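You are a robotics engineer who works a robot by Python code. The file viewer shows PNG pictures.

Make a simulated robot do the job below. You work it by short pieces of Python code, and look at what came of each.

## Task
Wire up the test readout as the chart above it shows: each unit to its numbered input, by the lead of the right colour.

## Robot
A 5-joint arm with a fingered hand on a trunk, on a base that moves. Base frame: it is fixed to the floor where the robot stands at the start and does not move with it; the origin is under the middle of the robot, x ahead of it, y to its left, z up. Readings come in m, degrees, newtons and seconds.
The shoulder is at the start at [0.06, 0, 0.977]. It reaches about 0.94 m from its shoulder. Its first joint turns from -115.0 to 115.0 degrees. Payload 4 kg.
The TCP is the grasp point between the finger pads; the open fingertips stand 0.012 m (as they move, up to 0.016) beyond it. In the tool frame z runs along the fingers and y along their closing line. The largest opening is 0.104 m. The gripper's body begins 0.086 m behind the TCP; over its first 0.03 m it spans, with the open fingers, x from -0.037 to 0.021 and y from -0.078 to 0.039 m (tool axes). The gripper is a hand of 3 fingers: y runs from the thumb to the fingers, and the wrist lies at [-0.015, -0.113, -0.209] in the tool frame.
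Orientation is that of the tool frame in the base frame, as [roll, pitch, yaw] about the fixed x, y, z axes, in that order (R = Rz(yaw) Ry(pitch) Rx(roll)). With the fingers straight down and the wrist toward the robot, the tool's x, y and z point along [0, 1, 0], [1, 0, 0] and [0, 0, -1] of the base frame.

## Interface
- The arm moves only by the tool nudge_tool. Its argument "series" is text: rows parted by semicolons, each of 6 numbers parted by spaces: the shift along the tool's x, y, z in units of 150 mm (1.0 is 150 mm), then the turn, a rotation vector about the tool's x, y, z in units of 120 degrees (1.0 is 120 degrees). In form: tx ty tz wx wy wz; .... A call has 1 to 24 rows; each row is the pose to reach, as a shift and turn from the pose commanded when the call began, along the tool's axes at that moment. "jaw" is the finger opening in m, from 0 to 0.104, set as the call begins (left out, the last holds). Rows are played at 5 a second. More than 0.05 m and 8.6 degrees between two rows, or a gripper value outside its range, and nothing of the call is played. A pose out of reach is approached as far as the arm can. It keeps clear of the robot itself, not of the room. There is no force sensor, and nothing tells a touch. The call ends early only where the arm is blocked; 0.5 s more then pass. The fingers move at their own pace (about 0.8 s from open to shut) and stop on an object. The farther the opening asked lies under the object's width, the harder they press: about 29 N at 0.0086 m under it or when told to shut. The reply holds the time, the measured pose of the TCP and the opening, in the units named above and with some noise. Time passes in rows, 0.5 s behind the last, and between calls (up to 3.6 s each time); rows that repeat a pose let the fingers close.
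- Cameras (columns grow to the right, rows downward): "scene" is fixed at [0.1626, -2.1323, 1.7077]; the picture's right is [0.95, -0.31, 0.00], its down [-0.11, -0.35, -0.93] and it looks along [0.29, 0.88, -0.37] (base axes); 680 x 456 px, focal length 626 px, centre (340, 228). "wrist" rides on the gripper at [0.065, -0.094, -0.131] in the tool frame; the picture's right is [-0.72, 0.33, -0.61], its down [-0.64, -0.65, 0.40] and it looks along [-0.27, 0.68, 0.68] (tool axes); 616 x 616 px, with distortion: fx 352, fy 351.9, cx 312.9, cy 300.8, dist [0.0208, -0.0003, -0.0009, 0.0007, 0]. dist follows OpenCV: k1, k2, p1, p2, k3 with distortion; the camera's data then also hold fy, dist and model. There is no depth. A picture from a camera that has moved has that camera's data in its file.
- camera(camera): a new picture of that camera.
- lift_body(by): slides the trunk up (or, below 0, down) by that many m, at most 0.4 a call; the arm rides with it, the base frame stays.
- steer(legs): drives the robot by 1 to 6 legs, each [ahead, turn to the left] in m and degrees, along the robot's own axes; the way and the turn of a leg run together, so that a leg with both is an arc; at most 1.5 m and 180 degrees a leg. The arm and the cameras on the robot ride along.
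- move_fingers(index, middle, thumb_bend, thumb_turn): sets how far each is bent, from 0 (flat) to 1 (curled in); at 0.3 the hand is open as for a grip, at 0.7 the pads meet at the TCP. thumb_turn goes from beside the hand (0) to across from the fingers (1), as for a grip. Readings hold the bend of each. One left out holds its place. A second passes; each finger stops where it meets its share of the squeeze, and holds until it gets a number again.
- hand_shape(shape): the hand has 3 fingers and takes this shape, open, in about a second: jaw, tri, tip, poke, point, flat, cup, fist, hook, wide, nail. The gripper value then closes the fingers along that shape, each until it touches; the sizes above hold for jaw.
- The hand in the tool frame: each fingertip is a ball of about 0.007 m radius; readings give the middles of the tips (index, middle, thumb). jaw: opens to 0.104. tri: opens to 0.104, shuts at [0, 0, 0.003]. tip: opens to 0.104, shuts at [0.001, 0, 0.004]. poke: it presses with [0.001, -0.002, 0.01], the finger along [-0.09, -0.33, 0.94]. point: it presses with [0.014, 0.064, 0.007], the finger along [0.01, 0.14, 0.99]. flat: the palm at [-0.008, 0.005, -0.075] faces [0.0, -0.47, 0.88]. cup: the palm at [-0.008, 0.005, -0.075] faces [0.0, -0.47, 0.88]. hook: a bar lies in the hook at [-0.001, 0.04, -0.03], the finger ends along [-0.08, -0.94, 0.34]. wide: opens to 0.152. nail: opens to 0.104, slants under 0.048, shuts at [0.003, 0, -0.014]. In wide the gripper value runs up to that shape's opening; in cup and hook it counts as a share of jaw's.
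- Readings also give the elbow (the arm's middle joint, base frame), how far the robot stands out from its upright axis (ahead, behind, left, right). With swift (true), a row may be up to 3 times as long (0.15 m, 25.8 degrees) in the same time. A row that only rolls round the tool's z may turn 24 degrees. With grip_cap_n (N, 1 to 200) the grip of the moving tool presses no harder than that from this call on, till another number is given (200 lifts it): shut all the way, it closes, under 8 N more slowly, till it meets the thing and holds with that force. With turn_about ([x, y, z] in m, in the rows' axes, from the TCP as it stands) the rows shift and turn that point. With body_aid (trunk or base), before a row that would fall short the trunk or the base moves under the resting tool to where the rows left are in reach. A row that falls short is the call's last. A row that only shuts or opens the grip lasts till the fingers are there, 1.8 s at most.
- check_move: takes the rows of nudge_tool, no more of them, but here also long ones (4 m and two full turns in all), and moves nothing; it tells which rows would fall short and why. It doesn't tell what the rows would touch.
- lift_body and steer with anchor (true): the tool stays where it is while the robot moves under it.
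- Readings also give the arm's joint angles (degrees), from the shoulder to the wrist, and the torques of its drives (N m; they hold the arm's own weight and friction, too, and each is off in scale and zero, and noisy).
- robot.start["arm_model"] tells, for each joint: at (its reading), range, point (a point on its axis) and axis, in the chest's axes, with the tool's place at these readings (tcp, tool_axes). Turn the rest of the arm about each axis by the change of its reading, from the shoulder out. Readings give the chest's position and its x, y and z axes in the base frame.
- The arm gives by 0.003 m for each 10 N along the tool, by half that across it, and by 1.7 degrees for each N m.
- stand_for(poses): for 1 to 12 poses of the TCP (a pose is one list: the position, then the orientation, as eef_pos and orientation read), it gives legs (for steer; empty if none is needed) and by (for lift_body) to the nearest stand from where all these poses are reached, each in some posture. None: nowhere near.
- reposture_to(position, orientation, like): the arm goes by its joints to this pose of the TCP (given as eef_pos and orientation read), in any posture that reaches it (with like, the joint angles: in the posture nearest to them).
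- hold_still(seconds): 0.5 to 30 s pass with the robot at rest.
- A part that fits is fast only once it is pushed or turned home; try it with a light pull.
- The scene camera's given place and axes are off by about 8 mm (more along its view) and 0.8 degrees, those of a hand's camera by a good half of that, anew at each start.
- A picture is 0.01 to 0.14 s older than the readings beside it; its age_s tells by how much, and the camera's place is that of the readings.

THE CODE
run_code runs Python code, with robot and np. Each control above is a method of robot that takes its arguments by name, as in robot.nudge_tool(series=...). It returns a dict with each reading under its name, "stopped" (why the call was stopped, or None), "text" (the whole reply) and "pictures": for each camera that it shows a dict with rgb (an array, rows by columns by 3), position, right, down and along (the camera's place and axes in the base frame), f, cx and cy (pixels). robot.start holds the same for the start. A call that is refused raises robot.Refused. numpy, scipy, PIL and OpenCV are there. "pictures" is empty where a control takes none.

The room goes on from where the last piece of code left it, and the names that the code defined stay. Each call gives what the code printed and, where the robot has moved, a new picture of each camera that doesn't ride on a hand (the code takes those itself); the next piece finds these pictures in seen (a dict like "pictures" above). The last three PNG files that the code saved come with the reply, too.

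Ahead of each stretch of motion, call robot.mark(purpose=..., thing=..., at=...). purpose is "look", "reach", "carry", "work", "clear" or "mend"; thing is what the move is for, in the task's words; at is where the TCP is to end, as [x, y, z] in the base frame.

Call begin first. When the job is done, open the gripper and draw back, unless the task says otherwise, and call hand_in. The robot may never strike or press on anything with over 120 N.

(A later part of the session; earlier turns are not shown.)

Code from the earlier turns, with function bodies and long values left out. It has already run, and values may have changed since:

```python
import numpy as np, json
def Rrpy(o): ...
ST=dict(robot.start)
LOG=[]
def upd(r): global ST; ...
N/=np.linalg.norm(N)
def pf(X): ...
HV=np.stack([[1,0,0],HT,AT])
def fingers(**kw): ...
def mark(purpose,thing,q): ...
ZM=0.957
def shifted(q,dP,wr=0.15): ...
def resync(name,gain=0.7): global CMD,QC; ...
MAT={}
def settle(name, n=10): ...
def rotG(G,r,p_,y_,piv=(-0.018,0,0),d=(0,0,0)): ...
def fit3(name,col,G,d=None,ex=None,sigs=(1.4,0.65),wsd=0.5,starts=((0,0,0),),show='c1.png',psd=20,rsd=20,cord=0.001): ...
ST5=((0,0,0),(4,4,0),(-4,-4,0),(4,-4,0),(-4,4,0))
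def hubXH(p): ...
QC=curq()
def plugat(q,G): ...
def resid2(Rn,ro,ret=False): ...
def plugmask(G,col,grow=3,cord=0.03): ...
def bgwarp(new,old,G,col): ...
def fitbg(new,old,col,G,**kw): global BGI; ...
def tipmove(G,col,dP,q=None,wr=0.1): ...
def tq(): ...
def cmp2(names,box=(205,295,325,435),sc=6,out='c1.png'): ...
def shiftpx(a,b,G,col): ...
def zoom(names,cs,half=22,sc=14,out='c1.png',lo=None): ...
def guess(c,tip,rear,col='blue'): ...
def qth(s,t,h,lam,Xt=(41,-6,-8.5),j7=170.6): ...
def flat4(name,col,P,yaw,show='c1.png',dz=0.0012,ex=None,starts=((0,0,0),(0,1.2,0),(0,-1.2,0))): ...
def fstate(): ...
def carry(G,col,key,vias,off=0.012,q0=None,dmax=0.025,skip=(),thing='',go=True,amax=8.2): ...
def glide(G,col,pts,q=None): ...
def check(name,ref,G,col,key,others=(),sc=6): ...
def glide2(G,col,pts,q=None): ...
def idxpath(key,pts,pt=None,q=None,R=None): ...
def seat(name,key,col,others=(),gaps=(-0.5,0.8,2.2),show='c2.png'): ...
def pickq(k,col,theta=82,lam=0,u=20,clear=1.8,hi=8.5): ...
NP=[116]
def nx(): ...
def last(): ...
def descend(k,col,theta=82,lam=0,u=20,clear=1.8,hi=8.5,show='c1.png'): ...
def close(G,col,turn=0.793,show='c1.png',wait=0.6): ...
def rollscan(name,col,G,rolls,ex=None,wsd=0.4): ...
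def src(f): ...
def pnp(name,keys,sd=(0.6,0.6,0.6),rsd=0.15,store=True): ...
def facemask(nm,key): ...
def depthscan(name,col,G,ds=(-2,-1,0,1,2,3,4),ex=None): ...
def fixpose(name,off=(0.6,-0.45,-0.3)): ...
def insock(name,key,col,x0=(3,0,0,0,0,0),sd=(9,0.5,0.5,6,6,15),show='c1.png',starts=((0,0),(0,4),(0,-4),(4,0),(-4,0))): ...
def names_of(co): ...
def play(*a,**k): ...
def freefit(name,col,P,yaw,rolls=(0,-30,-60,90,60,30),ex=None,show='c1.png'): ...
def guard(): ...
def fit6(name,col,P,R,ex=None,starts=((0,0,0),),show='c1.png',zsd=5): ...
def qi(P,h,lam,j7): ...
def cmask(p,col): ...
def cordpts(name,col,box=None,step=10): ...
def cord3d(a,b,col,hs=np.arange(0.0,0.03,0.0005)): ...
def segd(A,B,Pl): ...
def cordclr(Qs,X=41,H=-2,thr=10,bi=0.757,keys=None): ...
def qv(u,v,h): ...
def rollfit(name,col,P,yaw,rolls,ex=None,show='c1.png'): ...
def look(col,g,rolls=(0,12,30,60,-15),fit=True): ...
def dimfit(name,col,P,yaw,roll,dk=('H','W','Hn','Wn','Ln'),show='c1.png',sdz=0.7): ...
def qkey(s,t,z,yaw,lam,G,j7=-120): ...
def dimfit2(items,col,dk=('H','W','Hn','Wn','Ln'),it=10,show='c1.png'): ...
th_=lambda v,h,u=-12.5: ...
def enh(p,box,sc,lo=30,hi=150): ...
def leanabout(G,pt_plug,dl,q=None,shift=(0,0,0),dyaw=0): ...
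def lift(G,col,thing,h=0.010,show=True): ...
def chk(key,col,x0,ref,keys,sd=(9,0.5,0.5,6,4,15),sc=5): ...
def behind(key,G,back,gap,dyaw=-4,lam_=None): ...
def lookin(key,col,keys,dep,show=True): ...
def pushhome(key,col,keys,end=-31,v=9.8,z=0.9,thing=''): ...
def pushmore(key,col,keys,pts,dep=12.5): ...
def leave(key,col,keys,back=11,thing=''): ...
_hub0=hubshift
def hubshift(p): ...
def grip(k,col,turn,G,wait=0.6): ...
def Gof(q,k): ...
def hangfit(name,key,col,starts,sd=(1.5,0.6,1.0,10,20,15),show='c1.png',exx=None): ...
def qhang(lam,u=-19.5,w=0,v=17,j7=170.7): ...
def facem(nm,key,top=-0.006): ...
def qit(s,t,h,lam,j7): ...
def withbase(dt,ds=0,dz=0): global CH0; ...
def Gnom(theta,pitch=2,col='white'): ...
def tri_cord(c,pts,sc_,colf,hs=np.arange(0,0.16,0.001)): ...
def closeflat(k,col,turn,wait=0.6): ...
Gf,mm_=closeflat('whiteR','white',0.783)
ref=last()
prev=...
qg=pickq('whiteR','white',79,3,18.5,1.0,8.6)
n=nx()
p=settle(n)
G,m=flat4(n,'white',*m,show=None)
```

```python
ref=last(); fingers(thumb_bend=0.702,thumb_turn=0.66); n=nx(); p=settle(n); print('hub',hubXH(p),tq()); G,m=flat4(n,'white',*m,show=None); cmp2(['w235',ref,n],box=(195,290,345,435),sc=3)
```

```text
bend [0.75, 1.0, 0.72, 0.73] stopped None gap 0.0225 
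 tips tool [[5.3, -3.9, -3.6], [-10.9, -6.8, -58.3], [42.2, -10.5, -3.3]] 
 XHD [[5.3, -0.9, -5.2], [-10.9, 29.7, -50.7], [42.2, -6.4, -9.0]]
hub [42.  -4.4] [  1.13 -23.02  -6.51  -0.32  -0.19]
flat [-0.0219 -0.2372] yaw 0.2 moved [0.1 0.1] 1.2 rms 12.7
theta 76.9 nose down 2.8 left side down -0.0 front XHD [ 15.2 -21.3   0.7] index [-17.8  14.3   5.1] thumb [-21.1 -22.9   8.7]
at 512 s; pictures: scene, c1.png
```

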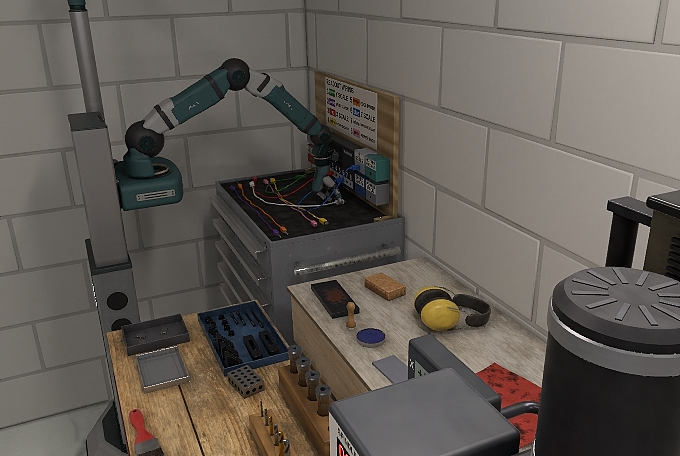

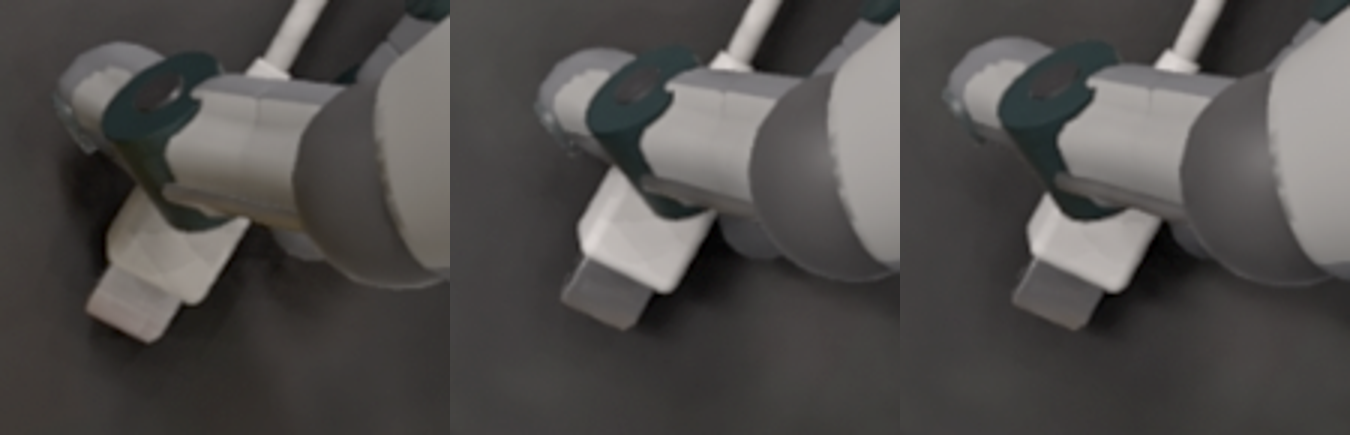

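```python
MAT['whiteR']=m; resync(last()); qg=pickq('whiteR','white',79,3,18.5,0.8,8.7); print(qg.round(1)); play([shifted(qg,[0,0,0.002]),qg]); n=nx(); p=settle(n); G0,MAT['whiteR']=flat4(n,'white',*m,show=None); print(tq(),hubXH(p))
Gf,mm_=closeflat('whiteR','white',0.762,wait=1.0)
```

```text
[   1.3   53.6   81.7   41.7 -170.4]
t 512.7 rows 2 stopped None | err mm [-0.4 -0.6  1.1] deg [ 0.   -0.32 -0.08] | q [   1.4   53.3   82.3   41.1 -170.4] gap 0.0224
settled after 3
flat [-0.0227 -0.237 ] yaw 0.1 moved [-0.8  0.2] -0.1 rms 12.8
theta 79.0 nose down 3.3 left side down -0.1 front XHD [ 16.8 -21.9  -2.4] index [-18.3  15.    1.8] thumb [-20.4 -22.    5.4]
[  0.99 -22.14  -6.52  -0.29  -0.15] [42.  -5.3]
bend [0.75, 1.0, 0.74, 0.78] stopped None gap 0.0153 
 tips tool [[5.0, -2.9, -3.7], [-10.9, -6.8, -58.3], [35.2, -6.5, -2.7]] 
 XHD [[5.0, -0.1, -4.7], [-10.9, 29.7, -50.7], [35.2, -3.6, -6.1]]
[  1.3  -20.88  -5.17   0.05  -0.11]
([0.76, 1.0, 0.79, 0.73], [[5.6, -0.0, -6.4], [42.0, 2.0, -5.4]]) [  0.86 -21.99  -6.13  -0.12  -0.23]
settled after 2
hub [41.8 -3.1]
flat [-0.0264 -0.2385] yaw -2.0 moved [-3.7 -1.4] -2.1 rms 13.3
theta 81.1 nose down 3.3 left side down 0.0 front XHD [ 18.  -18.5  -2.9] index [-16.4  15.1   2.6] thumb [-24.  -20.5   1.1]
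at 515 s; pictures: scene, c2.png, c1.png
```

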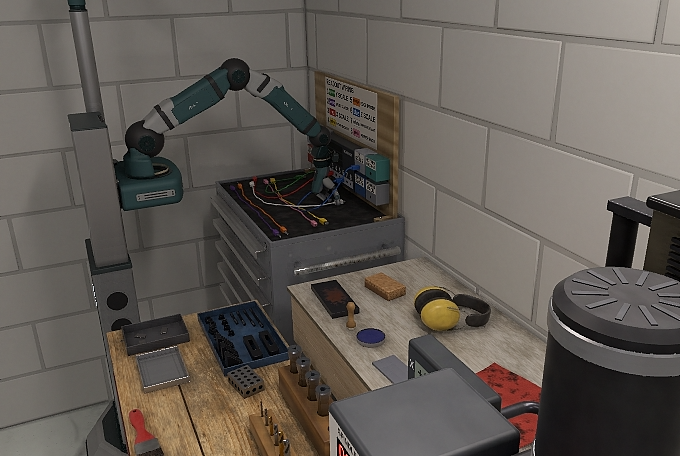

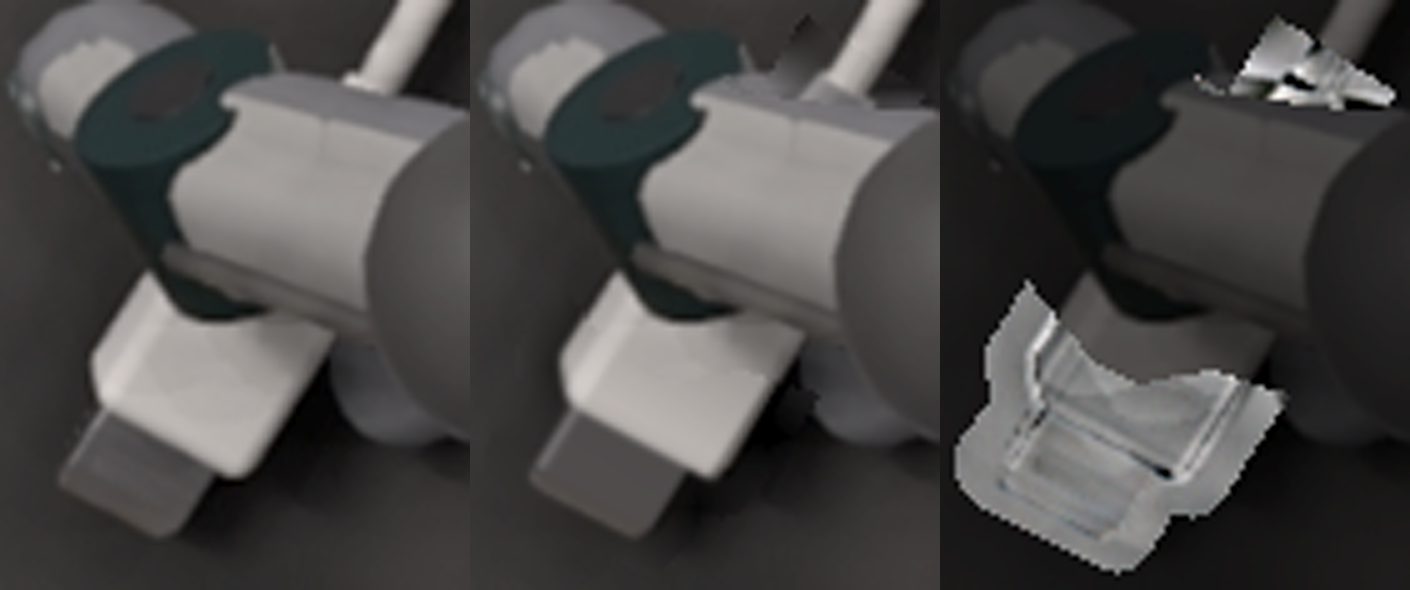

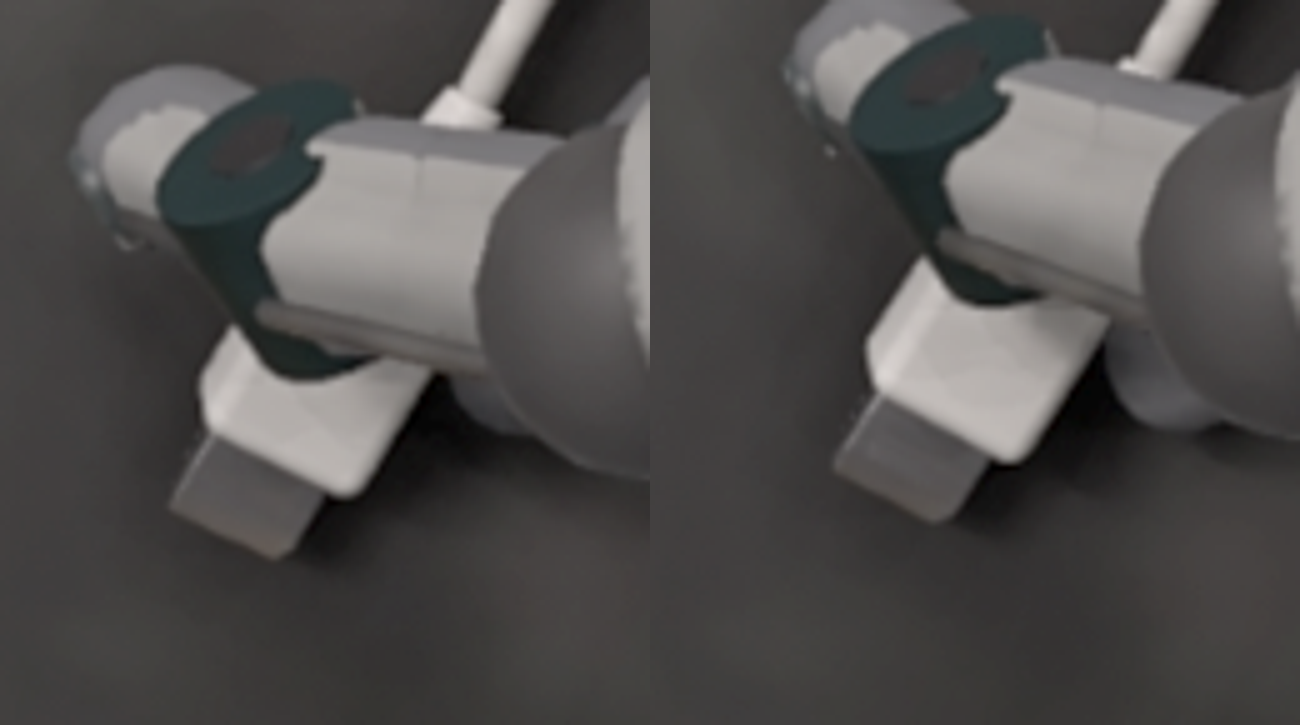

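```python
for l in LOG:
    if l['time_s']<70 or 'fingertips' not in l: continue
    P_=np.array(l['eef_pos']); R_=Rrpy(l['orientation']); ft=np.array(l['fingertips']); X=(ft@HV.T*1000)
    if P_[2]-ZM<0.0075 and 28<X[2,0]<37.5:
        hz=((P_+ft@R_.T)[:,2]-ZM)*1000; print(l['time_s'],'h idx %.1f th %.1f'%(hz[0],hz[2]),'idx',X[0].round(0),'th',X[2].round(0),l['bend'][2:],'J2,J4,J6',np.array(l['joint torques'])[[1,3,5]],'J7 %.0f'%l['joint angles'][6])
```

```text
73.7 h idx 9.6 th 11.9 idx [ 5. -0. -8.] th [ 30. -14. -10.] [0.67, 0.85] J2,J4,J6 [-23.99  -7.41  -0.62] J7 -98
74.7 h idx 10.0 th 10.1 idx [ 5. -0. -8.] th [ 29. -13.  -8.] [0.69, 0.84] J2,J4,J6 [-20.46  -6.15  -0.94] J7 -99
86.9 h idx 8.7 th 11.3 idx [ 5.  0. -5.] th [ 33. -10.  -8.] [0.68, 0.8] J2,J4,J6 [-23.76  -6.4   -0.27] J7 -132
90.9 h idx 10.6 th 12.0 idx [ 5. -1. -6.] th [34. -8. -8.] [0.67, 0.81] J2,J4,J6 [-23.34  -6.89  -0.33] J7 -131
97.2 h idx 8.9 th 10.8 idx [ 5. -1. -5.] th [34. -6. -7.] [0.67, 0.8] J2,J4,J6 [-23.68  -6.87  -0.19] J7 -132
98.3 h idx 9.0 th 9.9 idx [ 5. -1. -5.] th [35. -2. -6.] [0.72, 0.8] J2,J4,J6 [-23.54  -6.6   -0.27] J7 -132
146.6 h idx 9.1 th 12.5 idx [ 5. -2. -5.] th [34. -6. -7.] [0.65, 0.8] J2,J4,J6 [-22.42  -6.16  -0.46] J7 170
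147.6 h idx 9.0 th 11.3 idx [ 5. -2. -5.] th [35. -5. -6.] [0.64, 0.8] J2,J4,J6 [-22.65  -6.26  -0.35] J7 170
167.0 h idx 11.0 th 9.2 idx [ 4. -1. -8.] th [33. -6. -6.] [0.62, 0.79] J2,J4,J6 [-23.51  -6.94  -0.29] J7 170
167.8 h idx 10.4 th 9.8 idx [ 5. -0. -7.] th [34. -2. -6.] [0.72, 0.82] J2,J4,J6 [-23.46  -6.13  -0.3 ] J7 170
175.1 h idx 16.8 th 9.5 idx [  4.  -2. -14.] th [33. -6. -7.] [0.67, 0.82] J2,J4,J6 [-23.43  -6.98  -0.22] J7 170
175.7 h idx 21.6 th 6.8 idx [  3.  -4. -18.] th [34.  2. -3.] [0.79, 0.84] J2,J4,J6 [-22.22  -5.73  -0.08] J7 170
180.5 h idx 10.7 th 9.6 idx [ 5. -2. -8.] th [33. -8. -7.] [0.67, 0.81] J2,J4,J6 [-23.51  -6.98  -0.25] J7 171
181.1 h idx 9.6 th 8.8 idx [ 3. -2. -7.] th [33. -3. -6.] [0.71, 0.83] J2,J4,J6 [-24.01  -6.26  -0.29] J7 170
209.5 h idx 8.8 th 9.2 idx [ 5. -1. -5.] th [31. -7. -5.] [0.72, 0.81] J2,J4,J6 [-22.71  -6.34  -0.3 ] J7 -106
210.1 h idx 7.9 th 12.7 idx [ 7.  0. -4.] th [ 30. -15.  -9.] [0.7, 0.83] J2,J4,J6 [-21.09  -5.83  -0.16] J7 -106
211.5 h idx 6.3 th 13.7 idx [ 5. -1. -4.] th [ 35. -17. -12.] [0.68, 0.8] J2,J4,J6 [-23.59  -6.43  -0.34] J7 -106
218.0 h idx 8.9 th 12.3 idx [ 6. -1. -2.] th [34. -3. -6.] [0.65, 0.8] J2,J4,J6 [-23.79  -7.62  -0.39] J7 -104
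218.6 h idx 8.9 th 12.2 idx [ 6. -1. -2.] th [35.  1. -6.] [0.73, 0.8] J2,J4,J6 [-24.13  -7.33  -0.44] J7 -104
220.8 h idx 10.2 th 11.8 idx [ 6. -0. -4.] th [35.  1. -6.] [0.72, 0.8] J2,J4,J6 [-21.91  -6.67  -0.33] J7 -104
234.2 h idx 15.9 th 10.8 idx [ 5. -2. -9.] th [32.  0. -5.] [0.72, 0.86] J2,J4,J6 [-22.58  -6.06  -0.38] J7 -158
291.5 h idx 9.1 th 8.6 idx [ 6. -2. -5.] th [36.  1. -5.] [0.75, 0.81] J2,J4,J6 [-22.14  -5.84  -0.1 ] J7 -171
292.2 h idx 9.2 th 9.3 idx [ 5. -0. -6.] th [37.  1. -6.] [0.74, 0.79] J2,J4,J6 [-22.68  -5.91  -0.28] J7 -171
293.5 h idx 9.3 th 8.1 idx [ 4. -1. -4.] th [33.  4. -3.] [0.81, 0.85] J2,J4,J6 [-18.34  -3.71   0.3 ] J7 -171
294.1 h idx 8.7 th 9.1 idx [ 5. -2. -6.] th [35. -1. -7.] [0.71, 0.83] J2,J4,J6 [-22.22  -6.5   -0.41] J7 -171
294.9 h idx 8.1 th 11.8 idx [ 5.  0. -4.] th [36.  0. -8.] [0.68, 0.8] J2,J4,J6 [-20.51  -4.84  -0.02] J7 -171
345.4 h idx 9.7 th 10.8 idx [ 6. -1. -5.] th [35. -7. -6.] [0.71, 0.77] J2,J4,J6 [-20.38  -5.53  -0.28] J7 -165
346.7 h idx 10.5 th 11.1 idx [ 4. -1. -6.] th [ 33. -11.  -7.] [0.69, 0.82] J2,J4,J6 [-19.63  -5.29  -0.29] J7 -165
347.3 h idx 10.3 th 11.5 idx [ 5. -1. -6.] th [32. -7. -7.] [0.68, 0.81] J2,J4,J6 [-19.92  -5.48  -0.2 ] J7 -165
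375.1 h idx 8.3 th 9.1 idx [ 5. -0. -5.] th [33. -6. -6.] [0.68, 0.82] J2,J4,J6 [-18.59  -5.08  -0.26] J7 -101
375.7 h idx 8.4 th 8.5 idx [ 6. -0. -6.] th [32. -4. -6.] [0.72, 0.81] J2,J4,J6 [-19.08  -4.78  -0.18] J7 -101
406.5 h idx 9.4 th 11.4 idx [ 6. -1. -5.] th [32. -5. -5.] [0.72, 0.84] J2,J4,J6 [-17.67  -4.63  -0.48] J7 -106
407.5 h idx 9.0 th 11.3 idx [ 6. -1. -5.] th [33. -2. -5.] [0.75, 0.84] J2,J4,J6 [-18.24  -4.73  -0.29] J7 -106
421.2 h idx 10.2 th 9.9 idx [ 4. -1. -6.] th [33. -9. -6.] [0.7, 0.79] J2,J4,J6 [-24.25  -6.31  -0.36] J7 -171
443.3 h idx 11.1 th 11.2 idx [ 6. -1. -6.] th [33. -4. -5.] [0.72, 0.81] J2,J4,J6 [-22.2   -5.77  -0.43] J7 159
443.9 h idx 11.5 th 10.3 idx [ 5. -1. -7.] th [35.  2. -5.] [0.75, 0.8] J2,J4,J6 [-22.28  -6.25  -0.23] J7 159
461.8 h idx 9.5 th 9.6 idx [ 5. -1. -6.] th [34. -3. -5.] [0.72, 0.8] J2,J4,J6 [-19.98  -4.34  -0.16] J7 150
462.4 h idx 8.7 th 8.8 idx [ 4. -0. -6.] th [34. -3. -5.] [0.74, 0.81] J2,J4,J6 [-19.56  -4.73  -0.08] J7 150
506.6 h idx 10.4 th 11.4 idx [ 4. -1. -7.] th [33. -9. -8.] [0.65, 0.81] J2,J4,J6 [-22.56  -6.31  -0.4 ] J7 -169
507.2 h idx 8.6 th 13.1 idx [ 6. -1. -5.] th [32. -9. -9.] [0.65, 0.81] J2,J4,J6 [-21.35  -5.99  -0.14] J7 -169
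507.7 h idx 7.7 th 12.6 idx [ 6.  0. -4.] th [32. -9. -9.] [0.62, 0.82] J2,J4,J6 [-21.23  -5.35  -0.09] J7 -169
509.7 h idx 8.6 th 8.3 idx [ 5. -1. -5.] th [37. -3. -5.] [0.76, 0.76] J2,J4,J6 [-22.02  -6.44  -0.31] J7 -169
514.0 h idx 9.1 th 10.4 idx [ 5. -0. -5.] th [35. -4. -6.] [0.74, 0.78] J2,J4,J6 [-20.88  -5.17   0.05] J7 -170
at 515 s; pictures: none, as the robot has not moved
```

```python
MAT['whiteR']=mm_; resync(last()); qg=pickq('whiteR','white',79.5,3,18.5,1.0,9.3); play([shifted(QC,[0,0,0.003]),shifted(qg,[0,0,0.004])]); fingers(thumb_bend=0.704,thumb_turn=0.675)
n=nx(); p=settle(n); print('hub',hubXH(p),tq()); G,m=flat4(n,'white',*mm_,show=None); cmp2(['w235',n],box=(195,290,345,435),sc=4)
```

```text
t 515.7 rows 2 stopped None | err mm [-0.8  0.2  1.5] deg [ 0.05 -0.28  0.08] | q [   1.2   52.3   83.3   41.1 -168.7] gap 0.0176
bend [0.75, 1.0, 0.74, 0.75] stopped None gap 0.0206 
 tips tool [[4.6, -3.9, -3.0], [-10.9, -6.8, -58.3], [39.6, -8.9, -1.9]] 
 XHD [[4.6, -1.3, -4.7], [-10.9, 29.7, -50.7], [39.6, -6.0, -6.9]]
settled after 3
hub [40.7 -5.6] [  1.02 -22.76  -6.42  -0.33  -0.21]
flat [-0.0263 -0.2372] yaw -0.8 moved [0.  1.2] 1.2 rms 13.0
theta 78.3 nose down 3.3 left side down 0.0 front XHD [ 16.6 -21.8   3.2] index [-18.1  15.9   7. ] thumb [-20.7 -19.3   8.9]
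at 517 s; pictures: scene, c1.png
```

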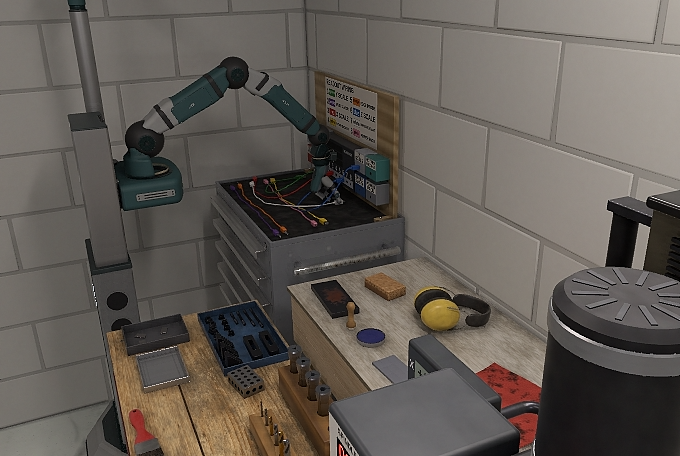

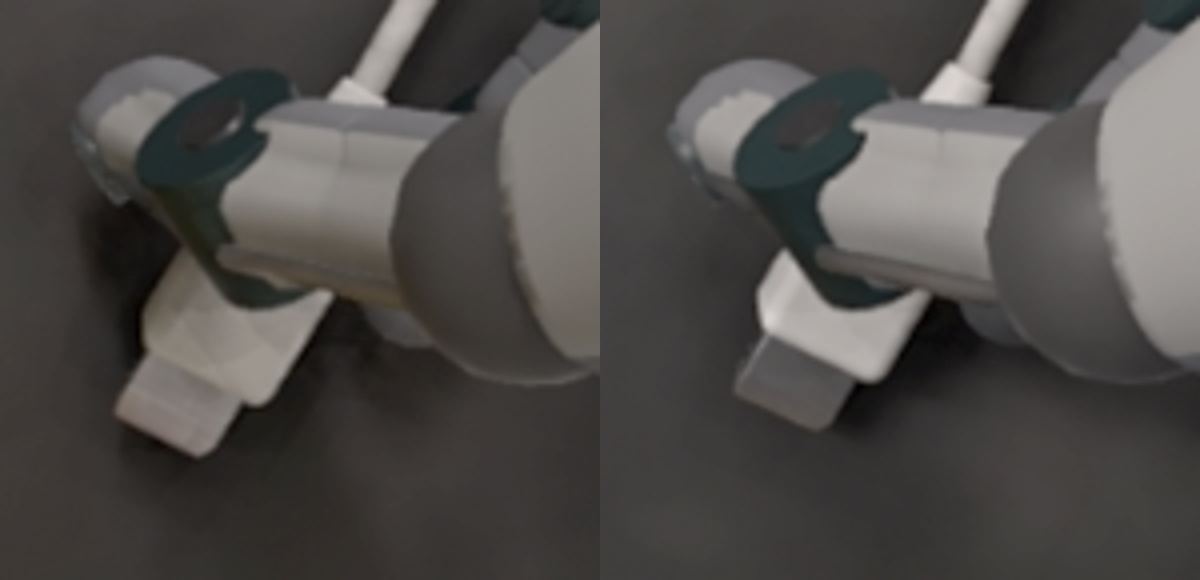

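```python
MAT['whiteR']=m; resync(last()); qg=pickq('whiteR','white',79.3,3,18.8,0.6,8.8); print(qg.round(1)); mark('reach','white lead, plug for input 7',qg); play([shifted(qg,[0,0,0.002]),qg]); n=nx(); p=settle(n); G0,MAT['whiteR']=flat4(n,'white',*m,show=None); print(tq(),hubXH(p))
def closelift(G0,col,turn,thing,h=0.009):
    ref=last(); fingers(thumb_turn=turn); print(tq()); qa=shifted(QC,[0,0,h]); mark('carry',thing,qa); play([shifted(QC,[0,0,h*f_]) for f_ in (0.3,0.65,1)]); print(fstate()); n=nx(); p=settle(n); print('hub',hubXH(p),tq())
    G=fit3(n,col,rotG(G0,0,0,-3,d=(0,1.5,0)),starts=ST5[:3],show='c2.png',psd=4,rsd=8,wsd=3); cmp2([ref,n],box=(195,290,345,435),sc=4); return G
G=closelift(G0,'white',0.787,'white lead, plug for input 7')
```

```text
[   1.3   53.    82.9   41.1 -169.7]
t 517.5 rows 2 stopped None | err mm [-0.6  0.8  1. ] deg [-0.01  0.03 -0.13] | q [   1.2   52.9   83.    41.1 -169.5] gap 0.0206
settled after 3
flat [-0.0266 -0.2362] yaw -0.9 moved [-0.3  1. ] -0.2 rms 12.6
theta 79.3 nose down 2.9 left side down 0.0 front XHD [ 17.5 -22.6  -2.2] index [-17.6  16.7   2.3] thumb [-19.6 -19.3   4.5]
[  1.07 -21.78  -6.48  -0.32  -0.19] [41. -6.]
bend [0.74, 1.0, 0.75, 0.8] stopped None gap 0.0143 
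 tips tool [[4.0, -3.2, -1.7], [-10.9, -6.8, -58.3], [34.3, -5.7, -3.2]] 
 XHD [[4.0, -1.5, -3.3], [-10.9, 29.7, -50.7], [34.3, -2.6, -6.0]]
[  0.55 -20.33  -5.46  -0.21  -0.24]
t 519.8 rows 3 stopped None | err mm [-0.8  0.4 -0. ] deg [-0.01  0.03 -0.13] | q [   1.3   51.9   83.3   41.8 -169.5] gap 0.014
([0.76, 1.0, 0.67, 0.8], [[6.2, -1.0, -8.4], [34.0, -4.2, -6.3]])
settled after 14
hub [33.8 -6.5] [  0.97 -22.25  -6.75  -0.36  -0.19]
fit3 [  0.7   1.8  -2.9 -22.2  -0.3   9.6] sd [0.2 0.2 0.7 1.1 1.5 0.5] rms 15.73 [(np.float64(15.79), [-20.8, 1.7, 6.9]), (np.float64(15.92), [-19.9, 3.2, 5.9])]
theta 72.6 nose down 2.6 left side down 21.9 front XHD [ 12.2 -22.    0.5] index [-18.6   8.1  12. ] thumb [-23.8 -16.5  -0.4]
at 520 s; pictures: scene, c2.png, c1.png
```

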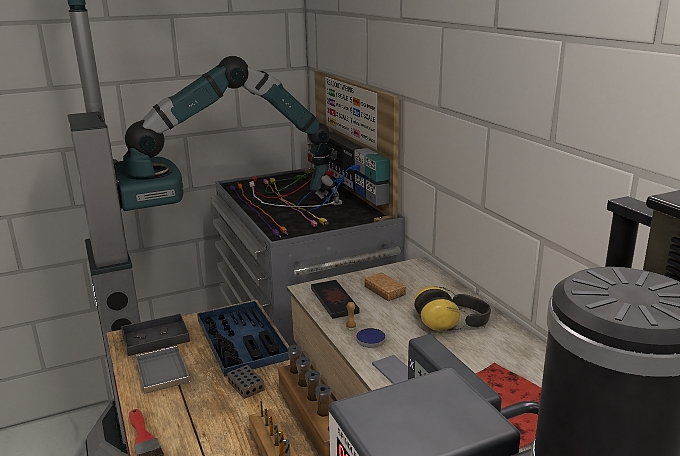

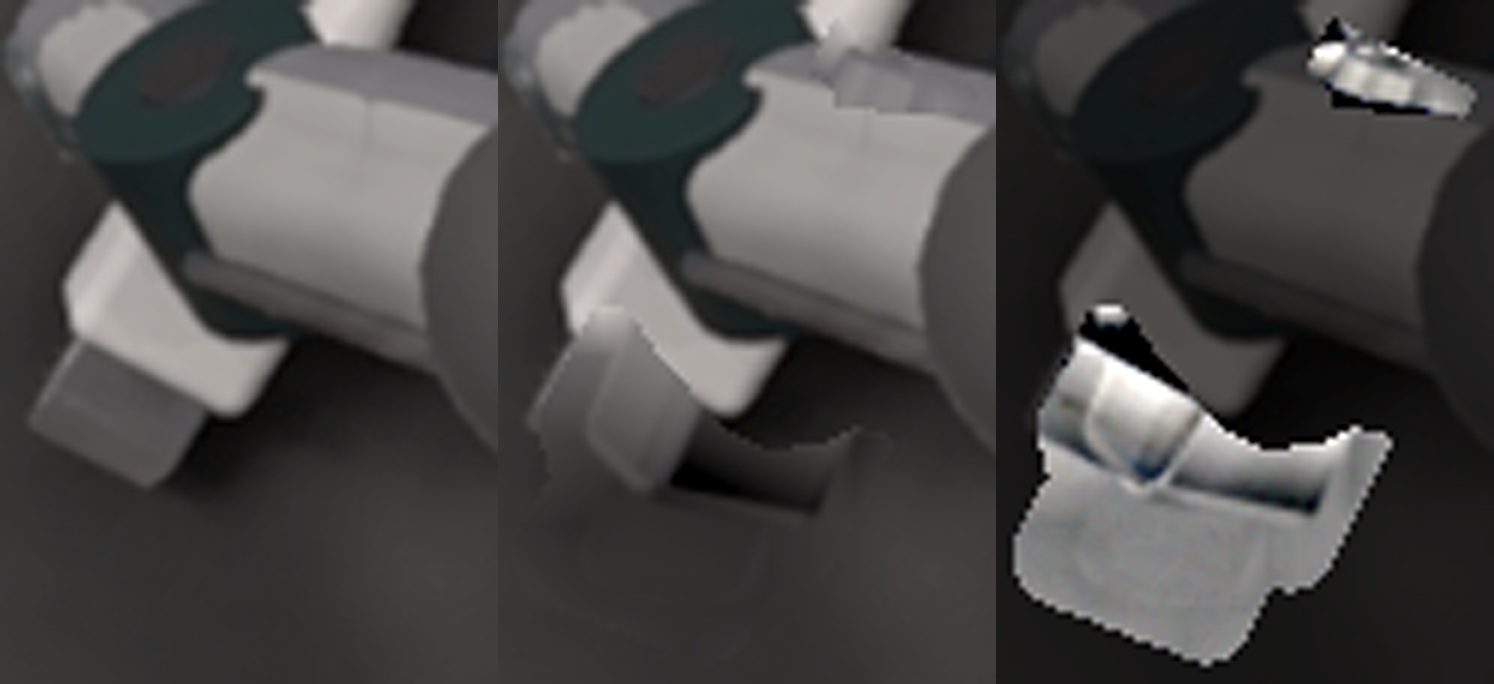

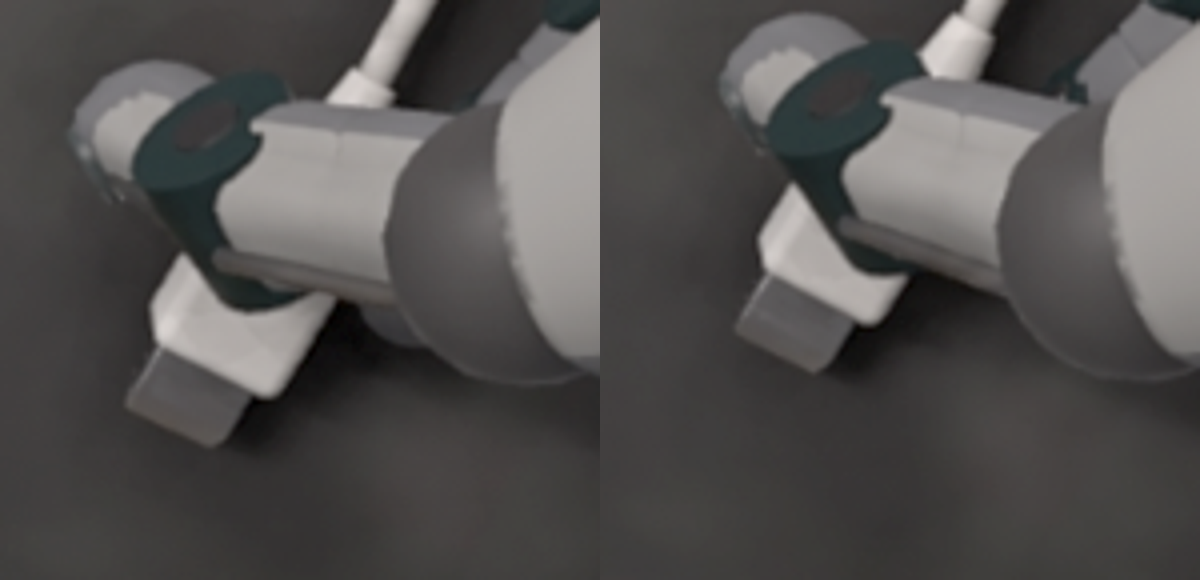

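```python
for _ in range(2): upd(robot.hold_still(seconds=0.5)); print(ST['time_s'],fstate(),ST['finger_gap'],tq())
n=nx(); p=settle(n); print(_hub0(p)); G,m=flat4(n,'white',MAT['whiteR'][0]-0.004*N,MAT['whiteR'][1],show='c2.png'); cmp2(['w%d'%(NP[0]-1),n],box=(195,270,345,415),sc=4)
print([k for k in robot.start.keys()]); print(robot.start['text'][:3000])
```

```text
521.0 ([0.75, 1.0, 0.73, 0.79], [[5.0, -0.0, -4.1], [36.5, 1.0, -4.3]]) 0.0159 [  0.93 -22.6   -6.31  -0.33  -0.2 ]
521.5 ([0.75, 1.0, 0.75, 0.81], [[5.4, -0.9, -6.2], [34.7, 0.4, -4.6]]) 0.0159 [  1.03 -22.52  -6.29  -0.31  -0.21]
(array([12.1127, -7.9037]), np.float32(0.8797599))
flat [-0.0321 -0.2355] yaw -1.2 moved [-1.5  0.7] -0.3 rms 13.6
theta 79.6 nose down 3.0 left side down 0.0 front XHD [ 17.1 -16.9   6.2] index [-14.3  14.4  11.6] thumb [-20.8 -14.2   9.6]
['stopped', 'text', 'time_s', 'eef_pos', 'orientation', 'finger_gap', 'shape', 'bend', 'fingertips', 'joint angles', 'joint torques', 'elbow', 'trunk travel left (down, up)', 'robot x, y, heading', 'stands out', 'chest position', 'chest axes', 'pictures', 'arm_model']
time_s: 0.0
eef_pos: [0.2654, -0.461, 1.3395]
orientation: [179.9, -0.5, 21.6]
finger_gap: 0.1035
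shape: jaw
bend: [0.3, 0.3, 0.3, 0.97]
fingertips: [[0.0059, 0.0587, 0.0031], [-0.011, 0.0587, 0.0042], [-0.0003, -0.0588, 0.0023]]
joint angles: [67.7, 20.9, 0.0, 26.3, 0.0, 95.9, 0.9]
joint torques: [1.09, -14.8, -1.2, -5.98, -0.07, -0.94, -0.11]
elbow: [0.1192, -0.1438, 1.2804]
trunk travel left (down, up): [-0.49, 0.5]
robot x, y, heading: [-0.0021, 0.0021, 0.1]
stands out: [0.303, 0.286, 0.326, 0.538]
chest position: [-0.0001, -0.0009, 0.9774]
chest axes: [[1.0, 0.0, 0.0], [0.0, 1.0, 0.0], [0.0, 0.0, 1.0]]
at 521 s; pictures: scene, c2.png, c1.png
```

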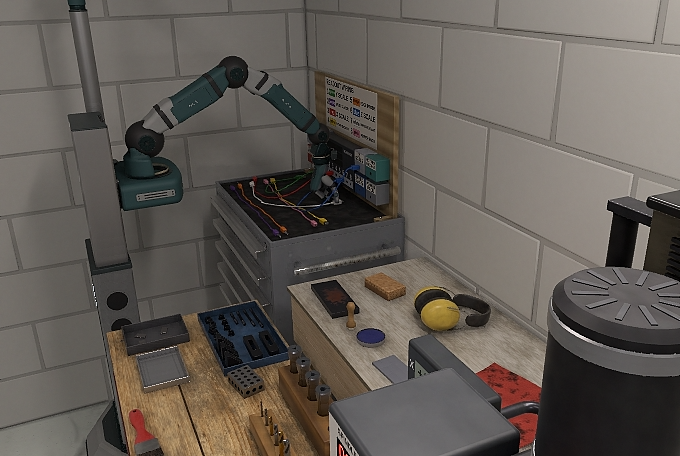

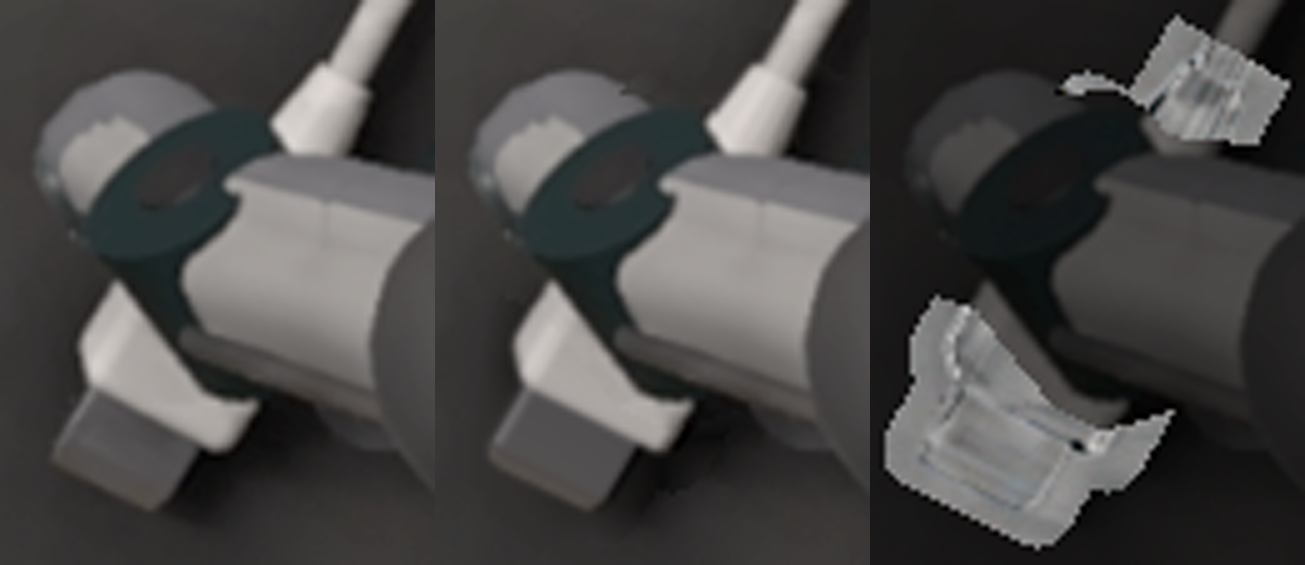

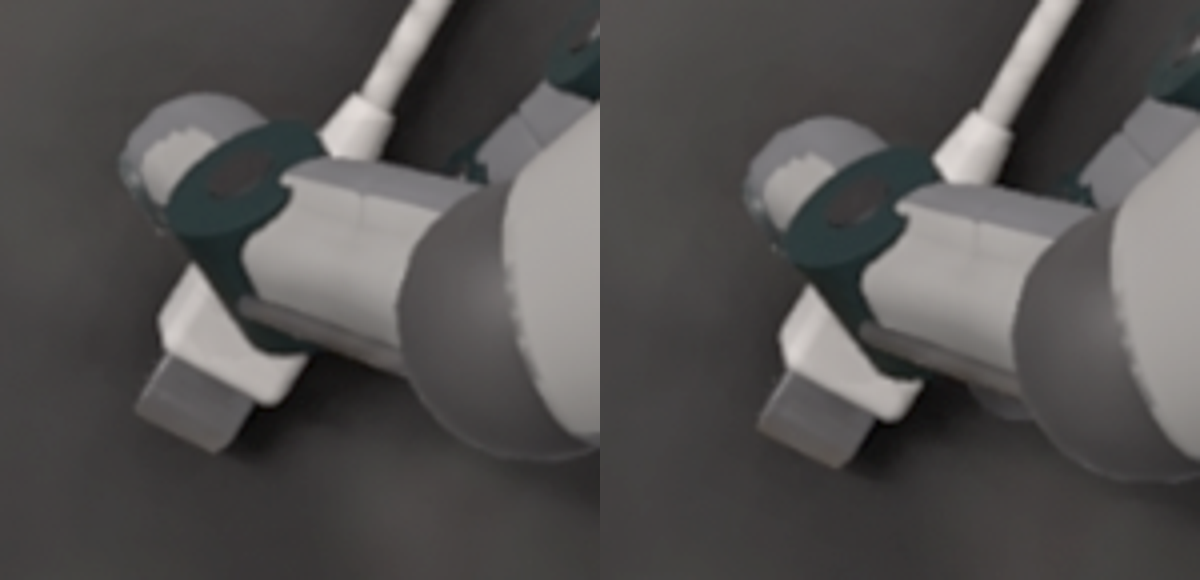

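```python
mark('mend','white lead, plug for input 7',QC); fingers(thumb_bend=0.703,thumb_turn=0.67); n=nx(); p=settle(n); print('hub',hubXH(p),tq()); G,MAT['whiteR']=flat4(n,'white',*m,show=None)
resync(n); qg=pickq('whiteR','white',79,3,19,0.6,8.4); print(qg.round(1)); play([shifted(qg,[0,0,0.006]),shifted(qg,[0,0,0.002]),qg]); n=nx(); p=settle(n); G0,MAT['whiteR']=flat4(n,'white',*MAT['whiteR'],show=None); print(tq(),hubXH(p),fstate()); cmp2(['w235',n],box=(195,290,345,435),sc=4)
```

```text
bend [0.75, 1.0, 0.75, 0.75] stopped None gap 0.0213 
 tips tool [[5.4, -4.4, -4.4], [-10.9, -6.8, -58.3], [41.0, -9.4, -2.4]] 
 XHD [[5.4, -0.9, -6.2], [-10.9, 29.7, -50.7], [41.0, -6.1, -7.6]]
hub [40.9 -5.3] [  1.09 -22.51  -6.4   -0.33  -0.19]
flat [-0.032  -0.2346] yaw -0.2 moved [0.1 0.9] 1.0 rms 13.8
theta 78.6 nose down 3.0 left side down -0.0 front XHD [ 16.1 -16.8   6.1] index [-14.1  13.7  11.6] thumb [-16.2 -22.2  12.9]
[   1.1   52.2   84.6   40.1 -169.7]
t 523.4 rows 3 stopped None | err mm [0.2 0.9 0.3] deg [0.03 0.08 0.15] | q [   1.    52.2   84.6   40.3 -169.8] gap 0.0213
settled after 3
flat [-0.0319 -0.2338] yaw 0.4 moved [0.1 0.8] 0.6 rms 12.5
theta 78.5 nose down 2.9 left side down 0.0 front XHD [ 17.4 -22.6  -3.1] index [-17.4  16.4   2.8] thumb [-21.1 -19.9   3.4]
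[  1.12 -21.71  -5.78  -0.25  -0.13] [41.2 -5.1] ([0.75, 1.0, 0.75, 0.75], [[4.7, -2.4, -6.8], [41.0, -6.1, -7.6]])
at 523 s; pictures: scene, c1.png
```

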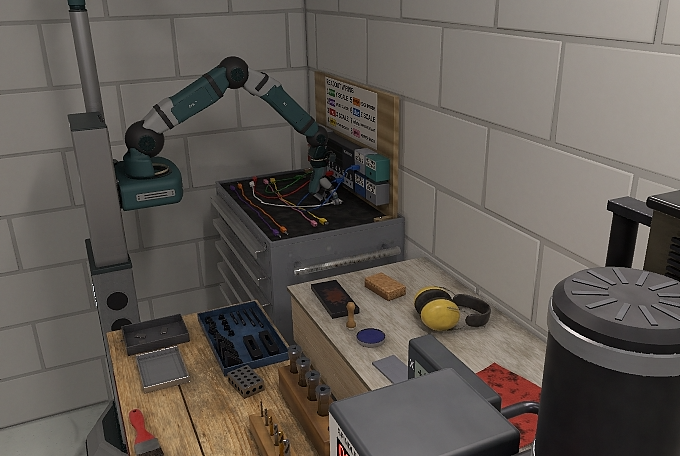

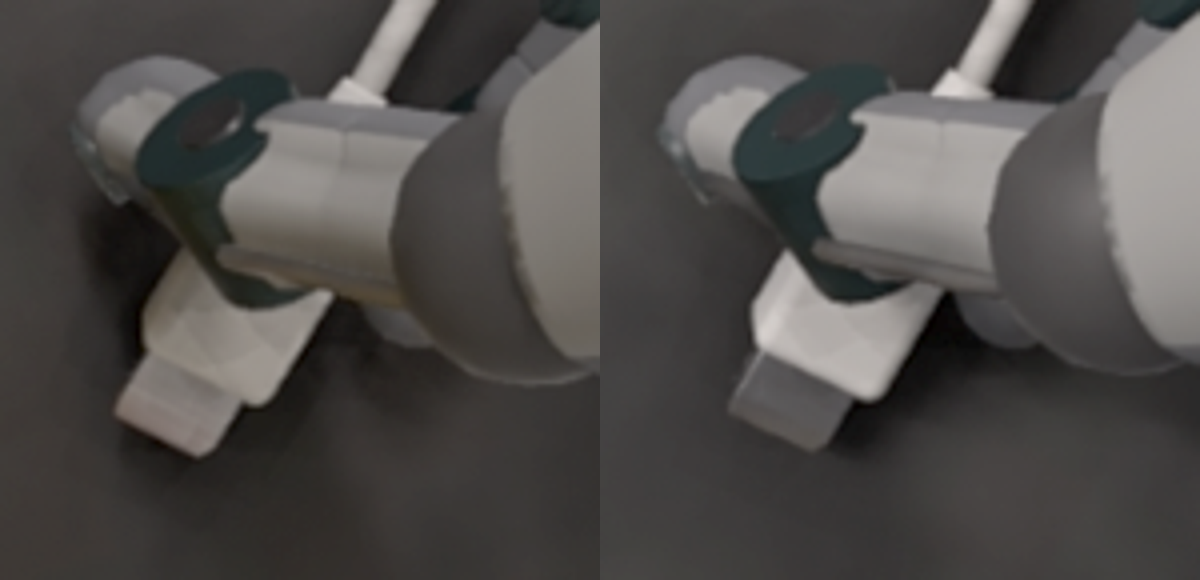

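```python
Gf,mm_=closeflat('whiteR','white',0.738,wait=0.6); print(ST['finger_gap'])
```

```text
bend [0.75, 1.0, 0.7, 0.8] stopped None gap 0.0144 
 tips tool [[5.0, -4.7, -2.4], [-10.9, -6.8, -58.3], [33.5, -13.0, -0.1]] 
 XHD [[5.0, -2.3, -4.7], [-10.9, 29.7, -50.7], [33.5, -10.3, -7.9]]
[  1.61 -20.89  -5.54  -0.38  -0.19]
([0.76, 1.0, 0.74, 0.78], [[5.2, -1.8, -6.7], [35.5, 1.4, -4.6]]) [  0.6  -20.48  -4.9    0.04  -0.18]
settled after 2
hub [35.4 -2. ]
flat [-0.0338 -0.2351] yaw -7.5 moved [-1.9 -1.3] -7.9 rms 12.4
theta 86.4 nose down 2.9 left side down 0.4 front XHD [ 17.4 -20.6  -2. ] index [-18.3  13.3   3.9] thumb [-23.3 -16.7   1.3]
0.016
at 525 s; pictures: scene, c2.png, c1.png
```

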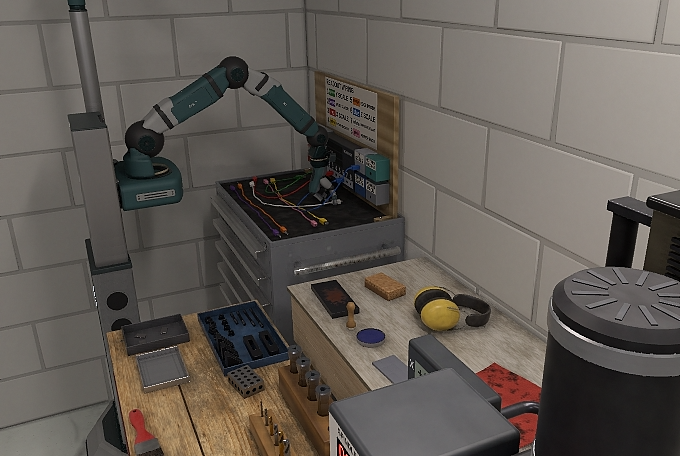

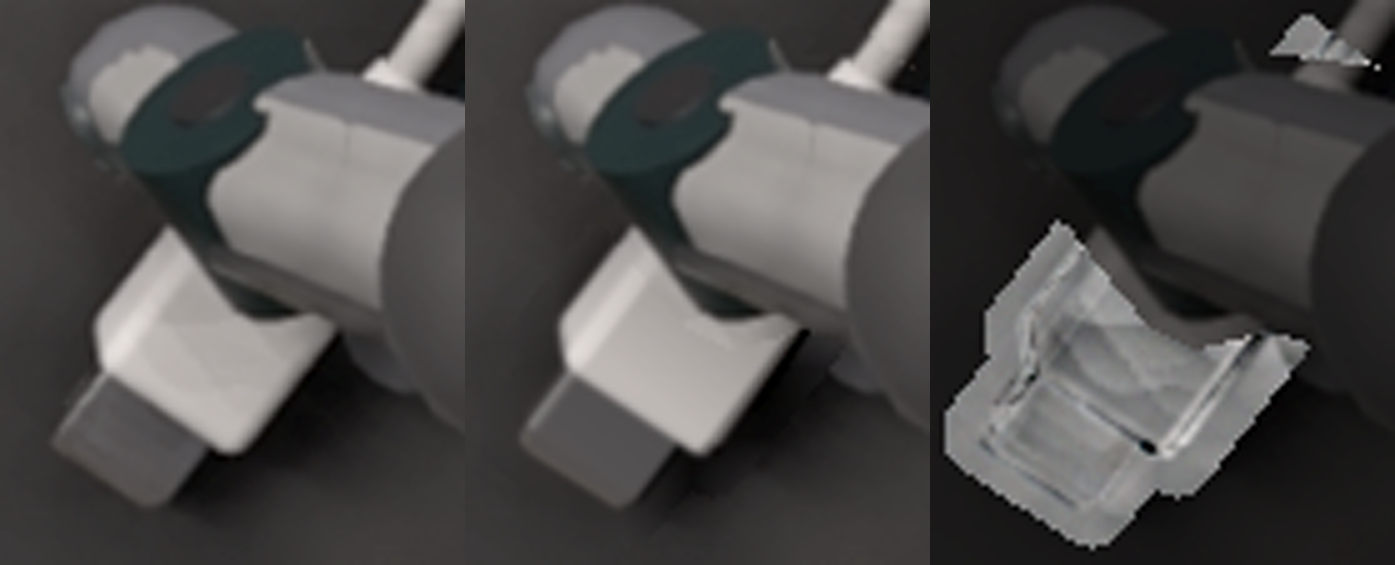

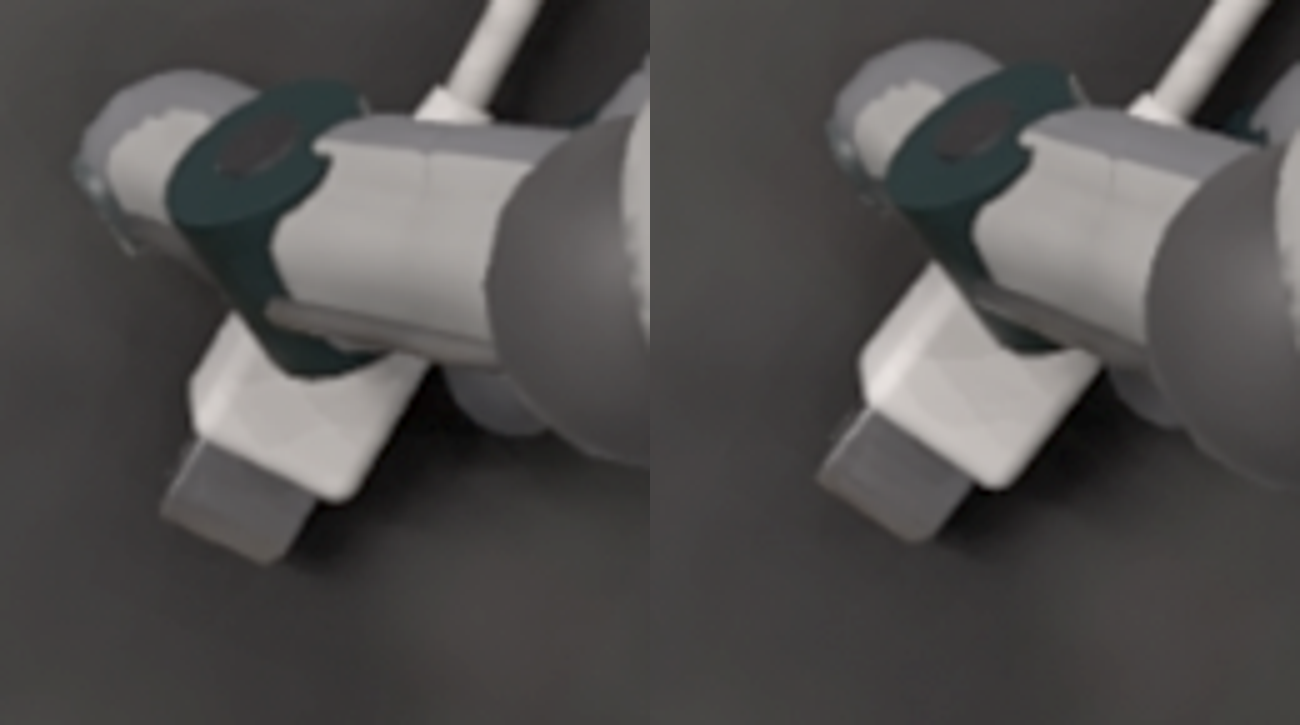

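```python
fingers(thumb_bend=0.70,thumb_turn=0.665); play([shifted(QC,[0,0,0.003])],cap=6); n=nx(); p=settle(n); print('hub',hubXH(p),tq(),fstate()); G,MAT['whiteR']=flat4(n,'white',*mm_,show=None)
cmp2(['w235',n],box=(195,290,345,435),sc=4)
```

```text
bend [0.75, 1.0, 0.74, 0.73] stopped None gap 0.0247 
 tips tool [[3.7, -4.6, -3.8], [-10.9, -6.8, -58.3], [43.9, -9.3, -3.4]] 
 XHD [[3.7, -1.4, -5.8], [-10.9, 29.7, -50.7], [43.9, -5.4, -8.3]]
t 527.4 rows 1 stopped None | err mm [-0.8 -0.4 -0.8] deg [0.03 0.08 0.15] | q [   1.1   51.9   84.7   40.5 -169.9] gap 0.026
hub [44.7 -4.6] [  1.54 -22.85  -6.28  -0.24  -0.23] ([0.75, 1.0, 0.73, 0.73], [[4.7, 0.2, -3.0], [44.6, -6.3, -10.0]])
flat [-0.0358 -0.2343] yaw 3.8 moved [-2.1  0.5] 11.2 rms 15.5
theta 75.2 nose down 2.9 left side down -0.2 front XHD [ 17.4 -19.6  -1.1] index [-16.   17.4   1. ] thumb [-20.2 -22.9   8. ]
at 527 s; pictures: scene, c1.png
```

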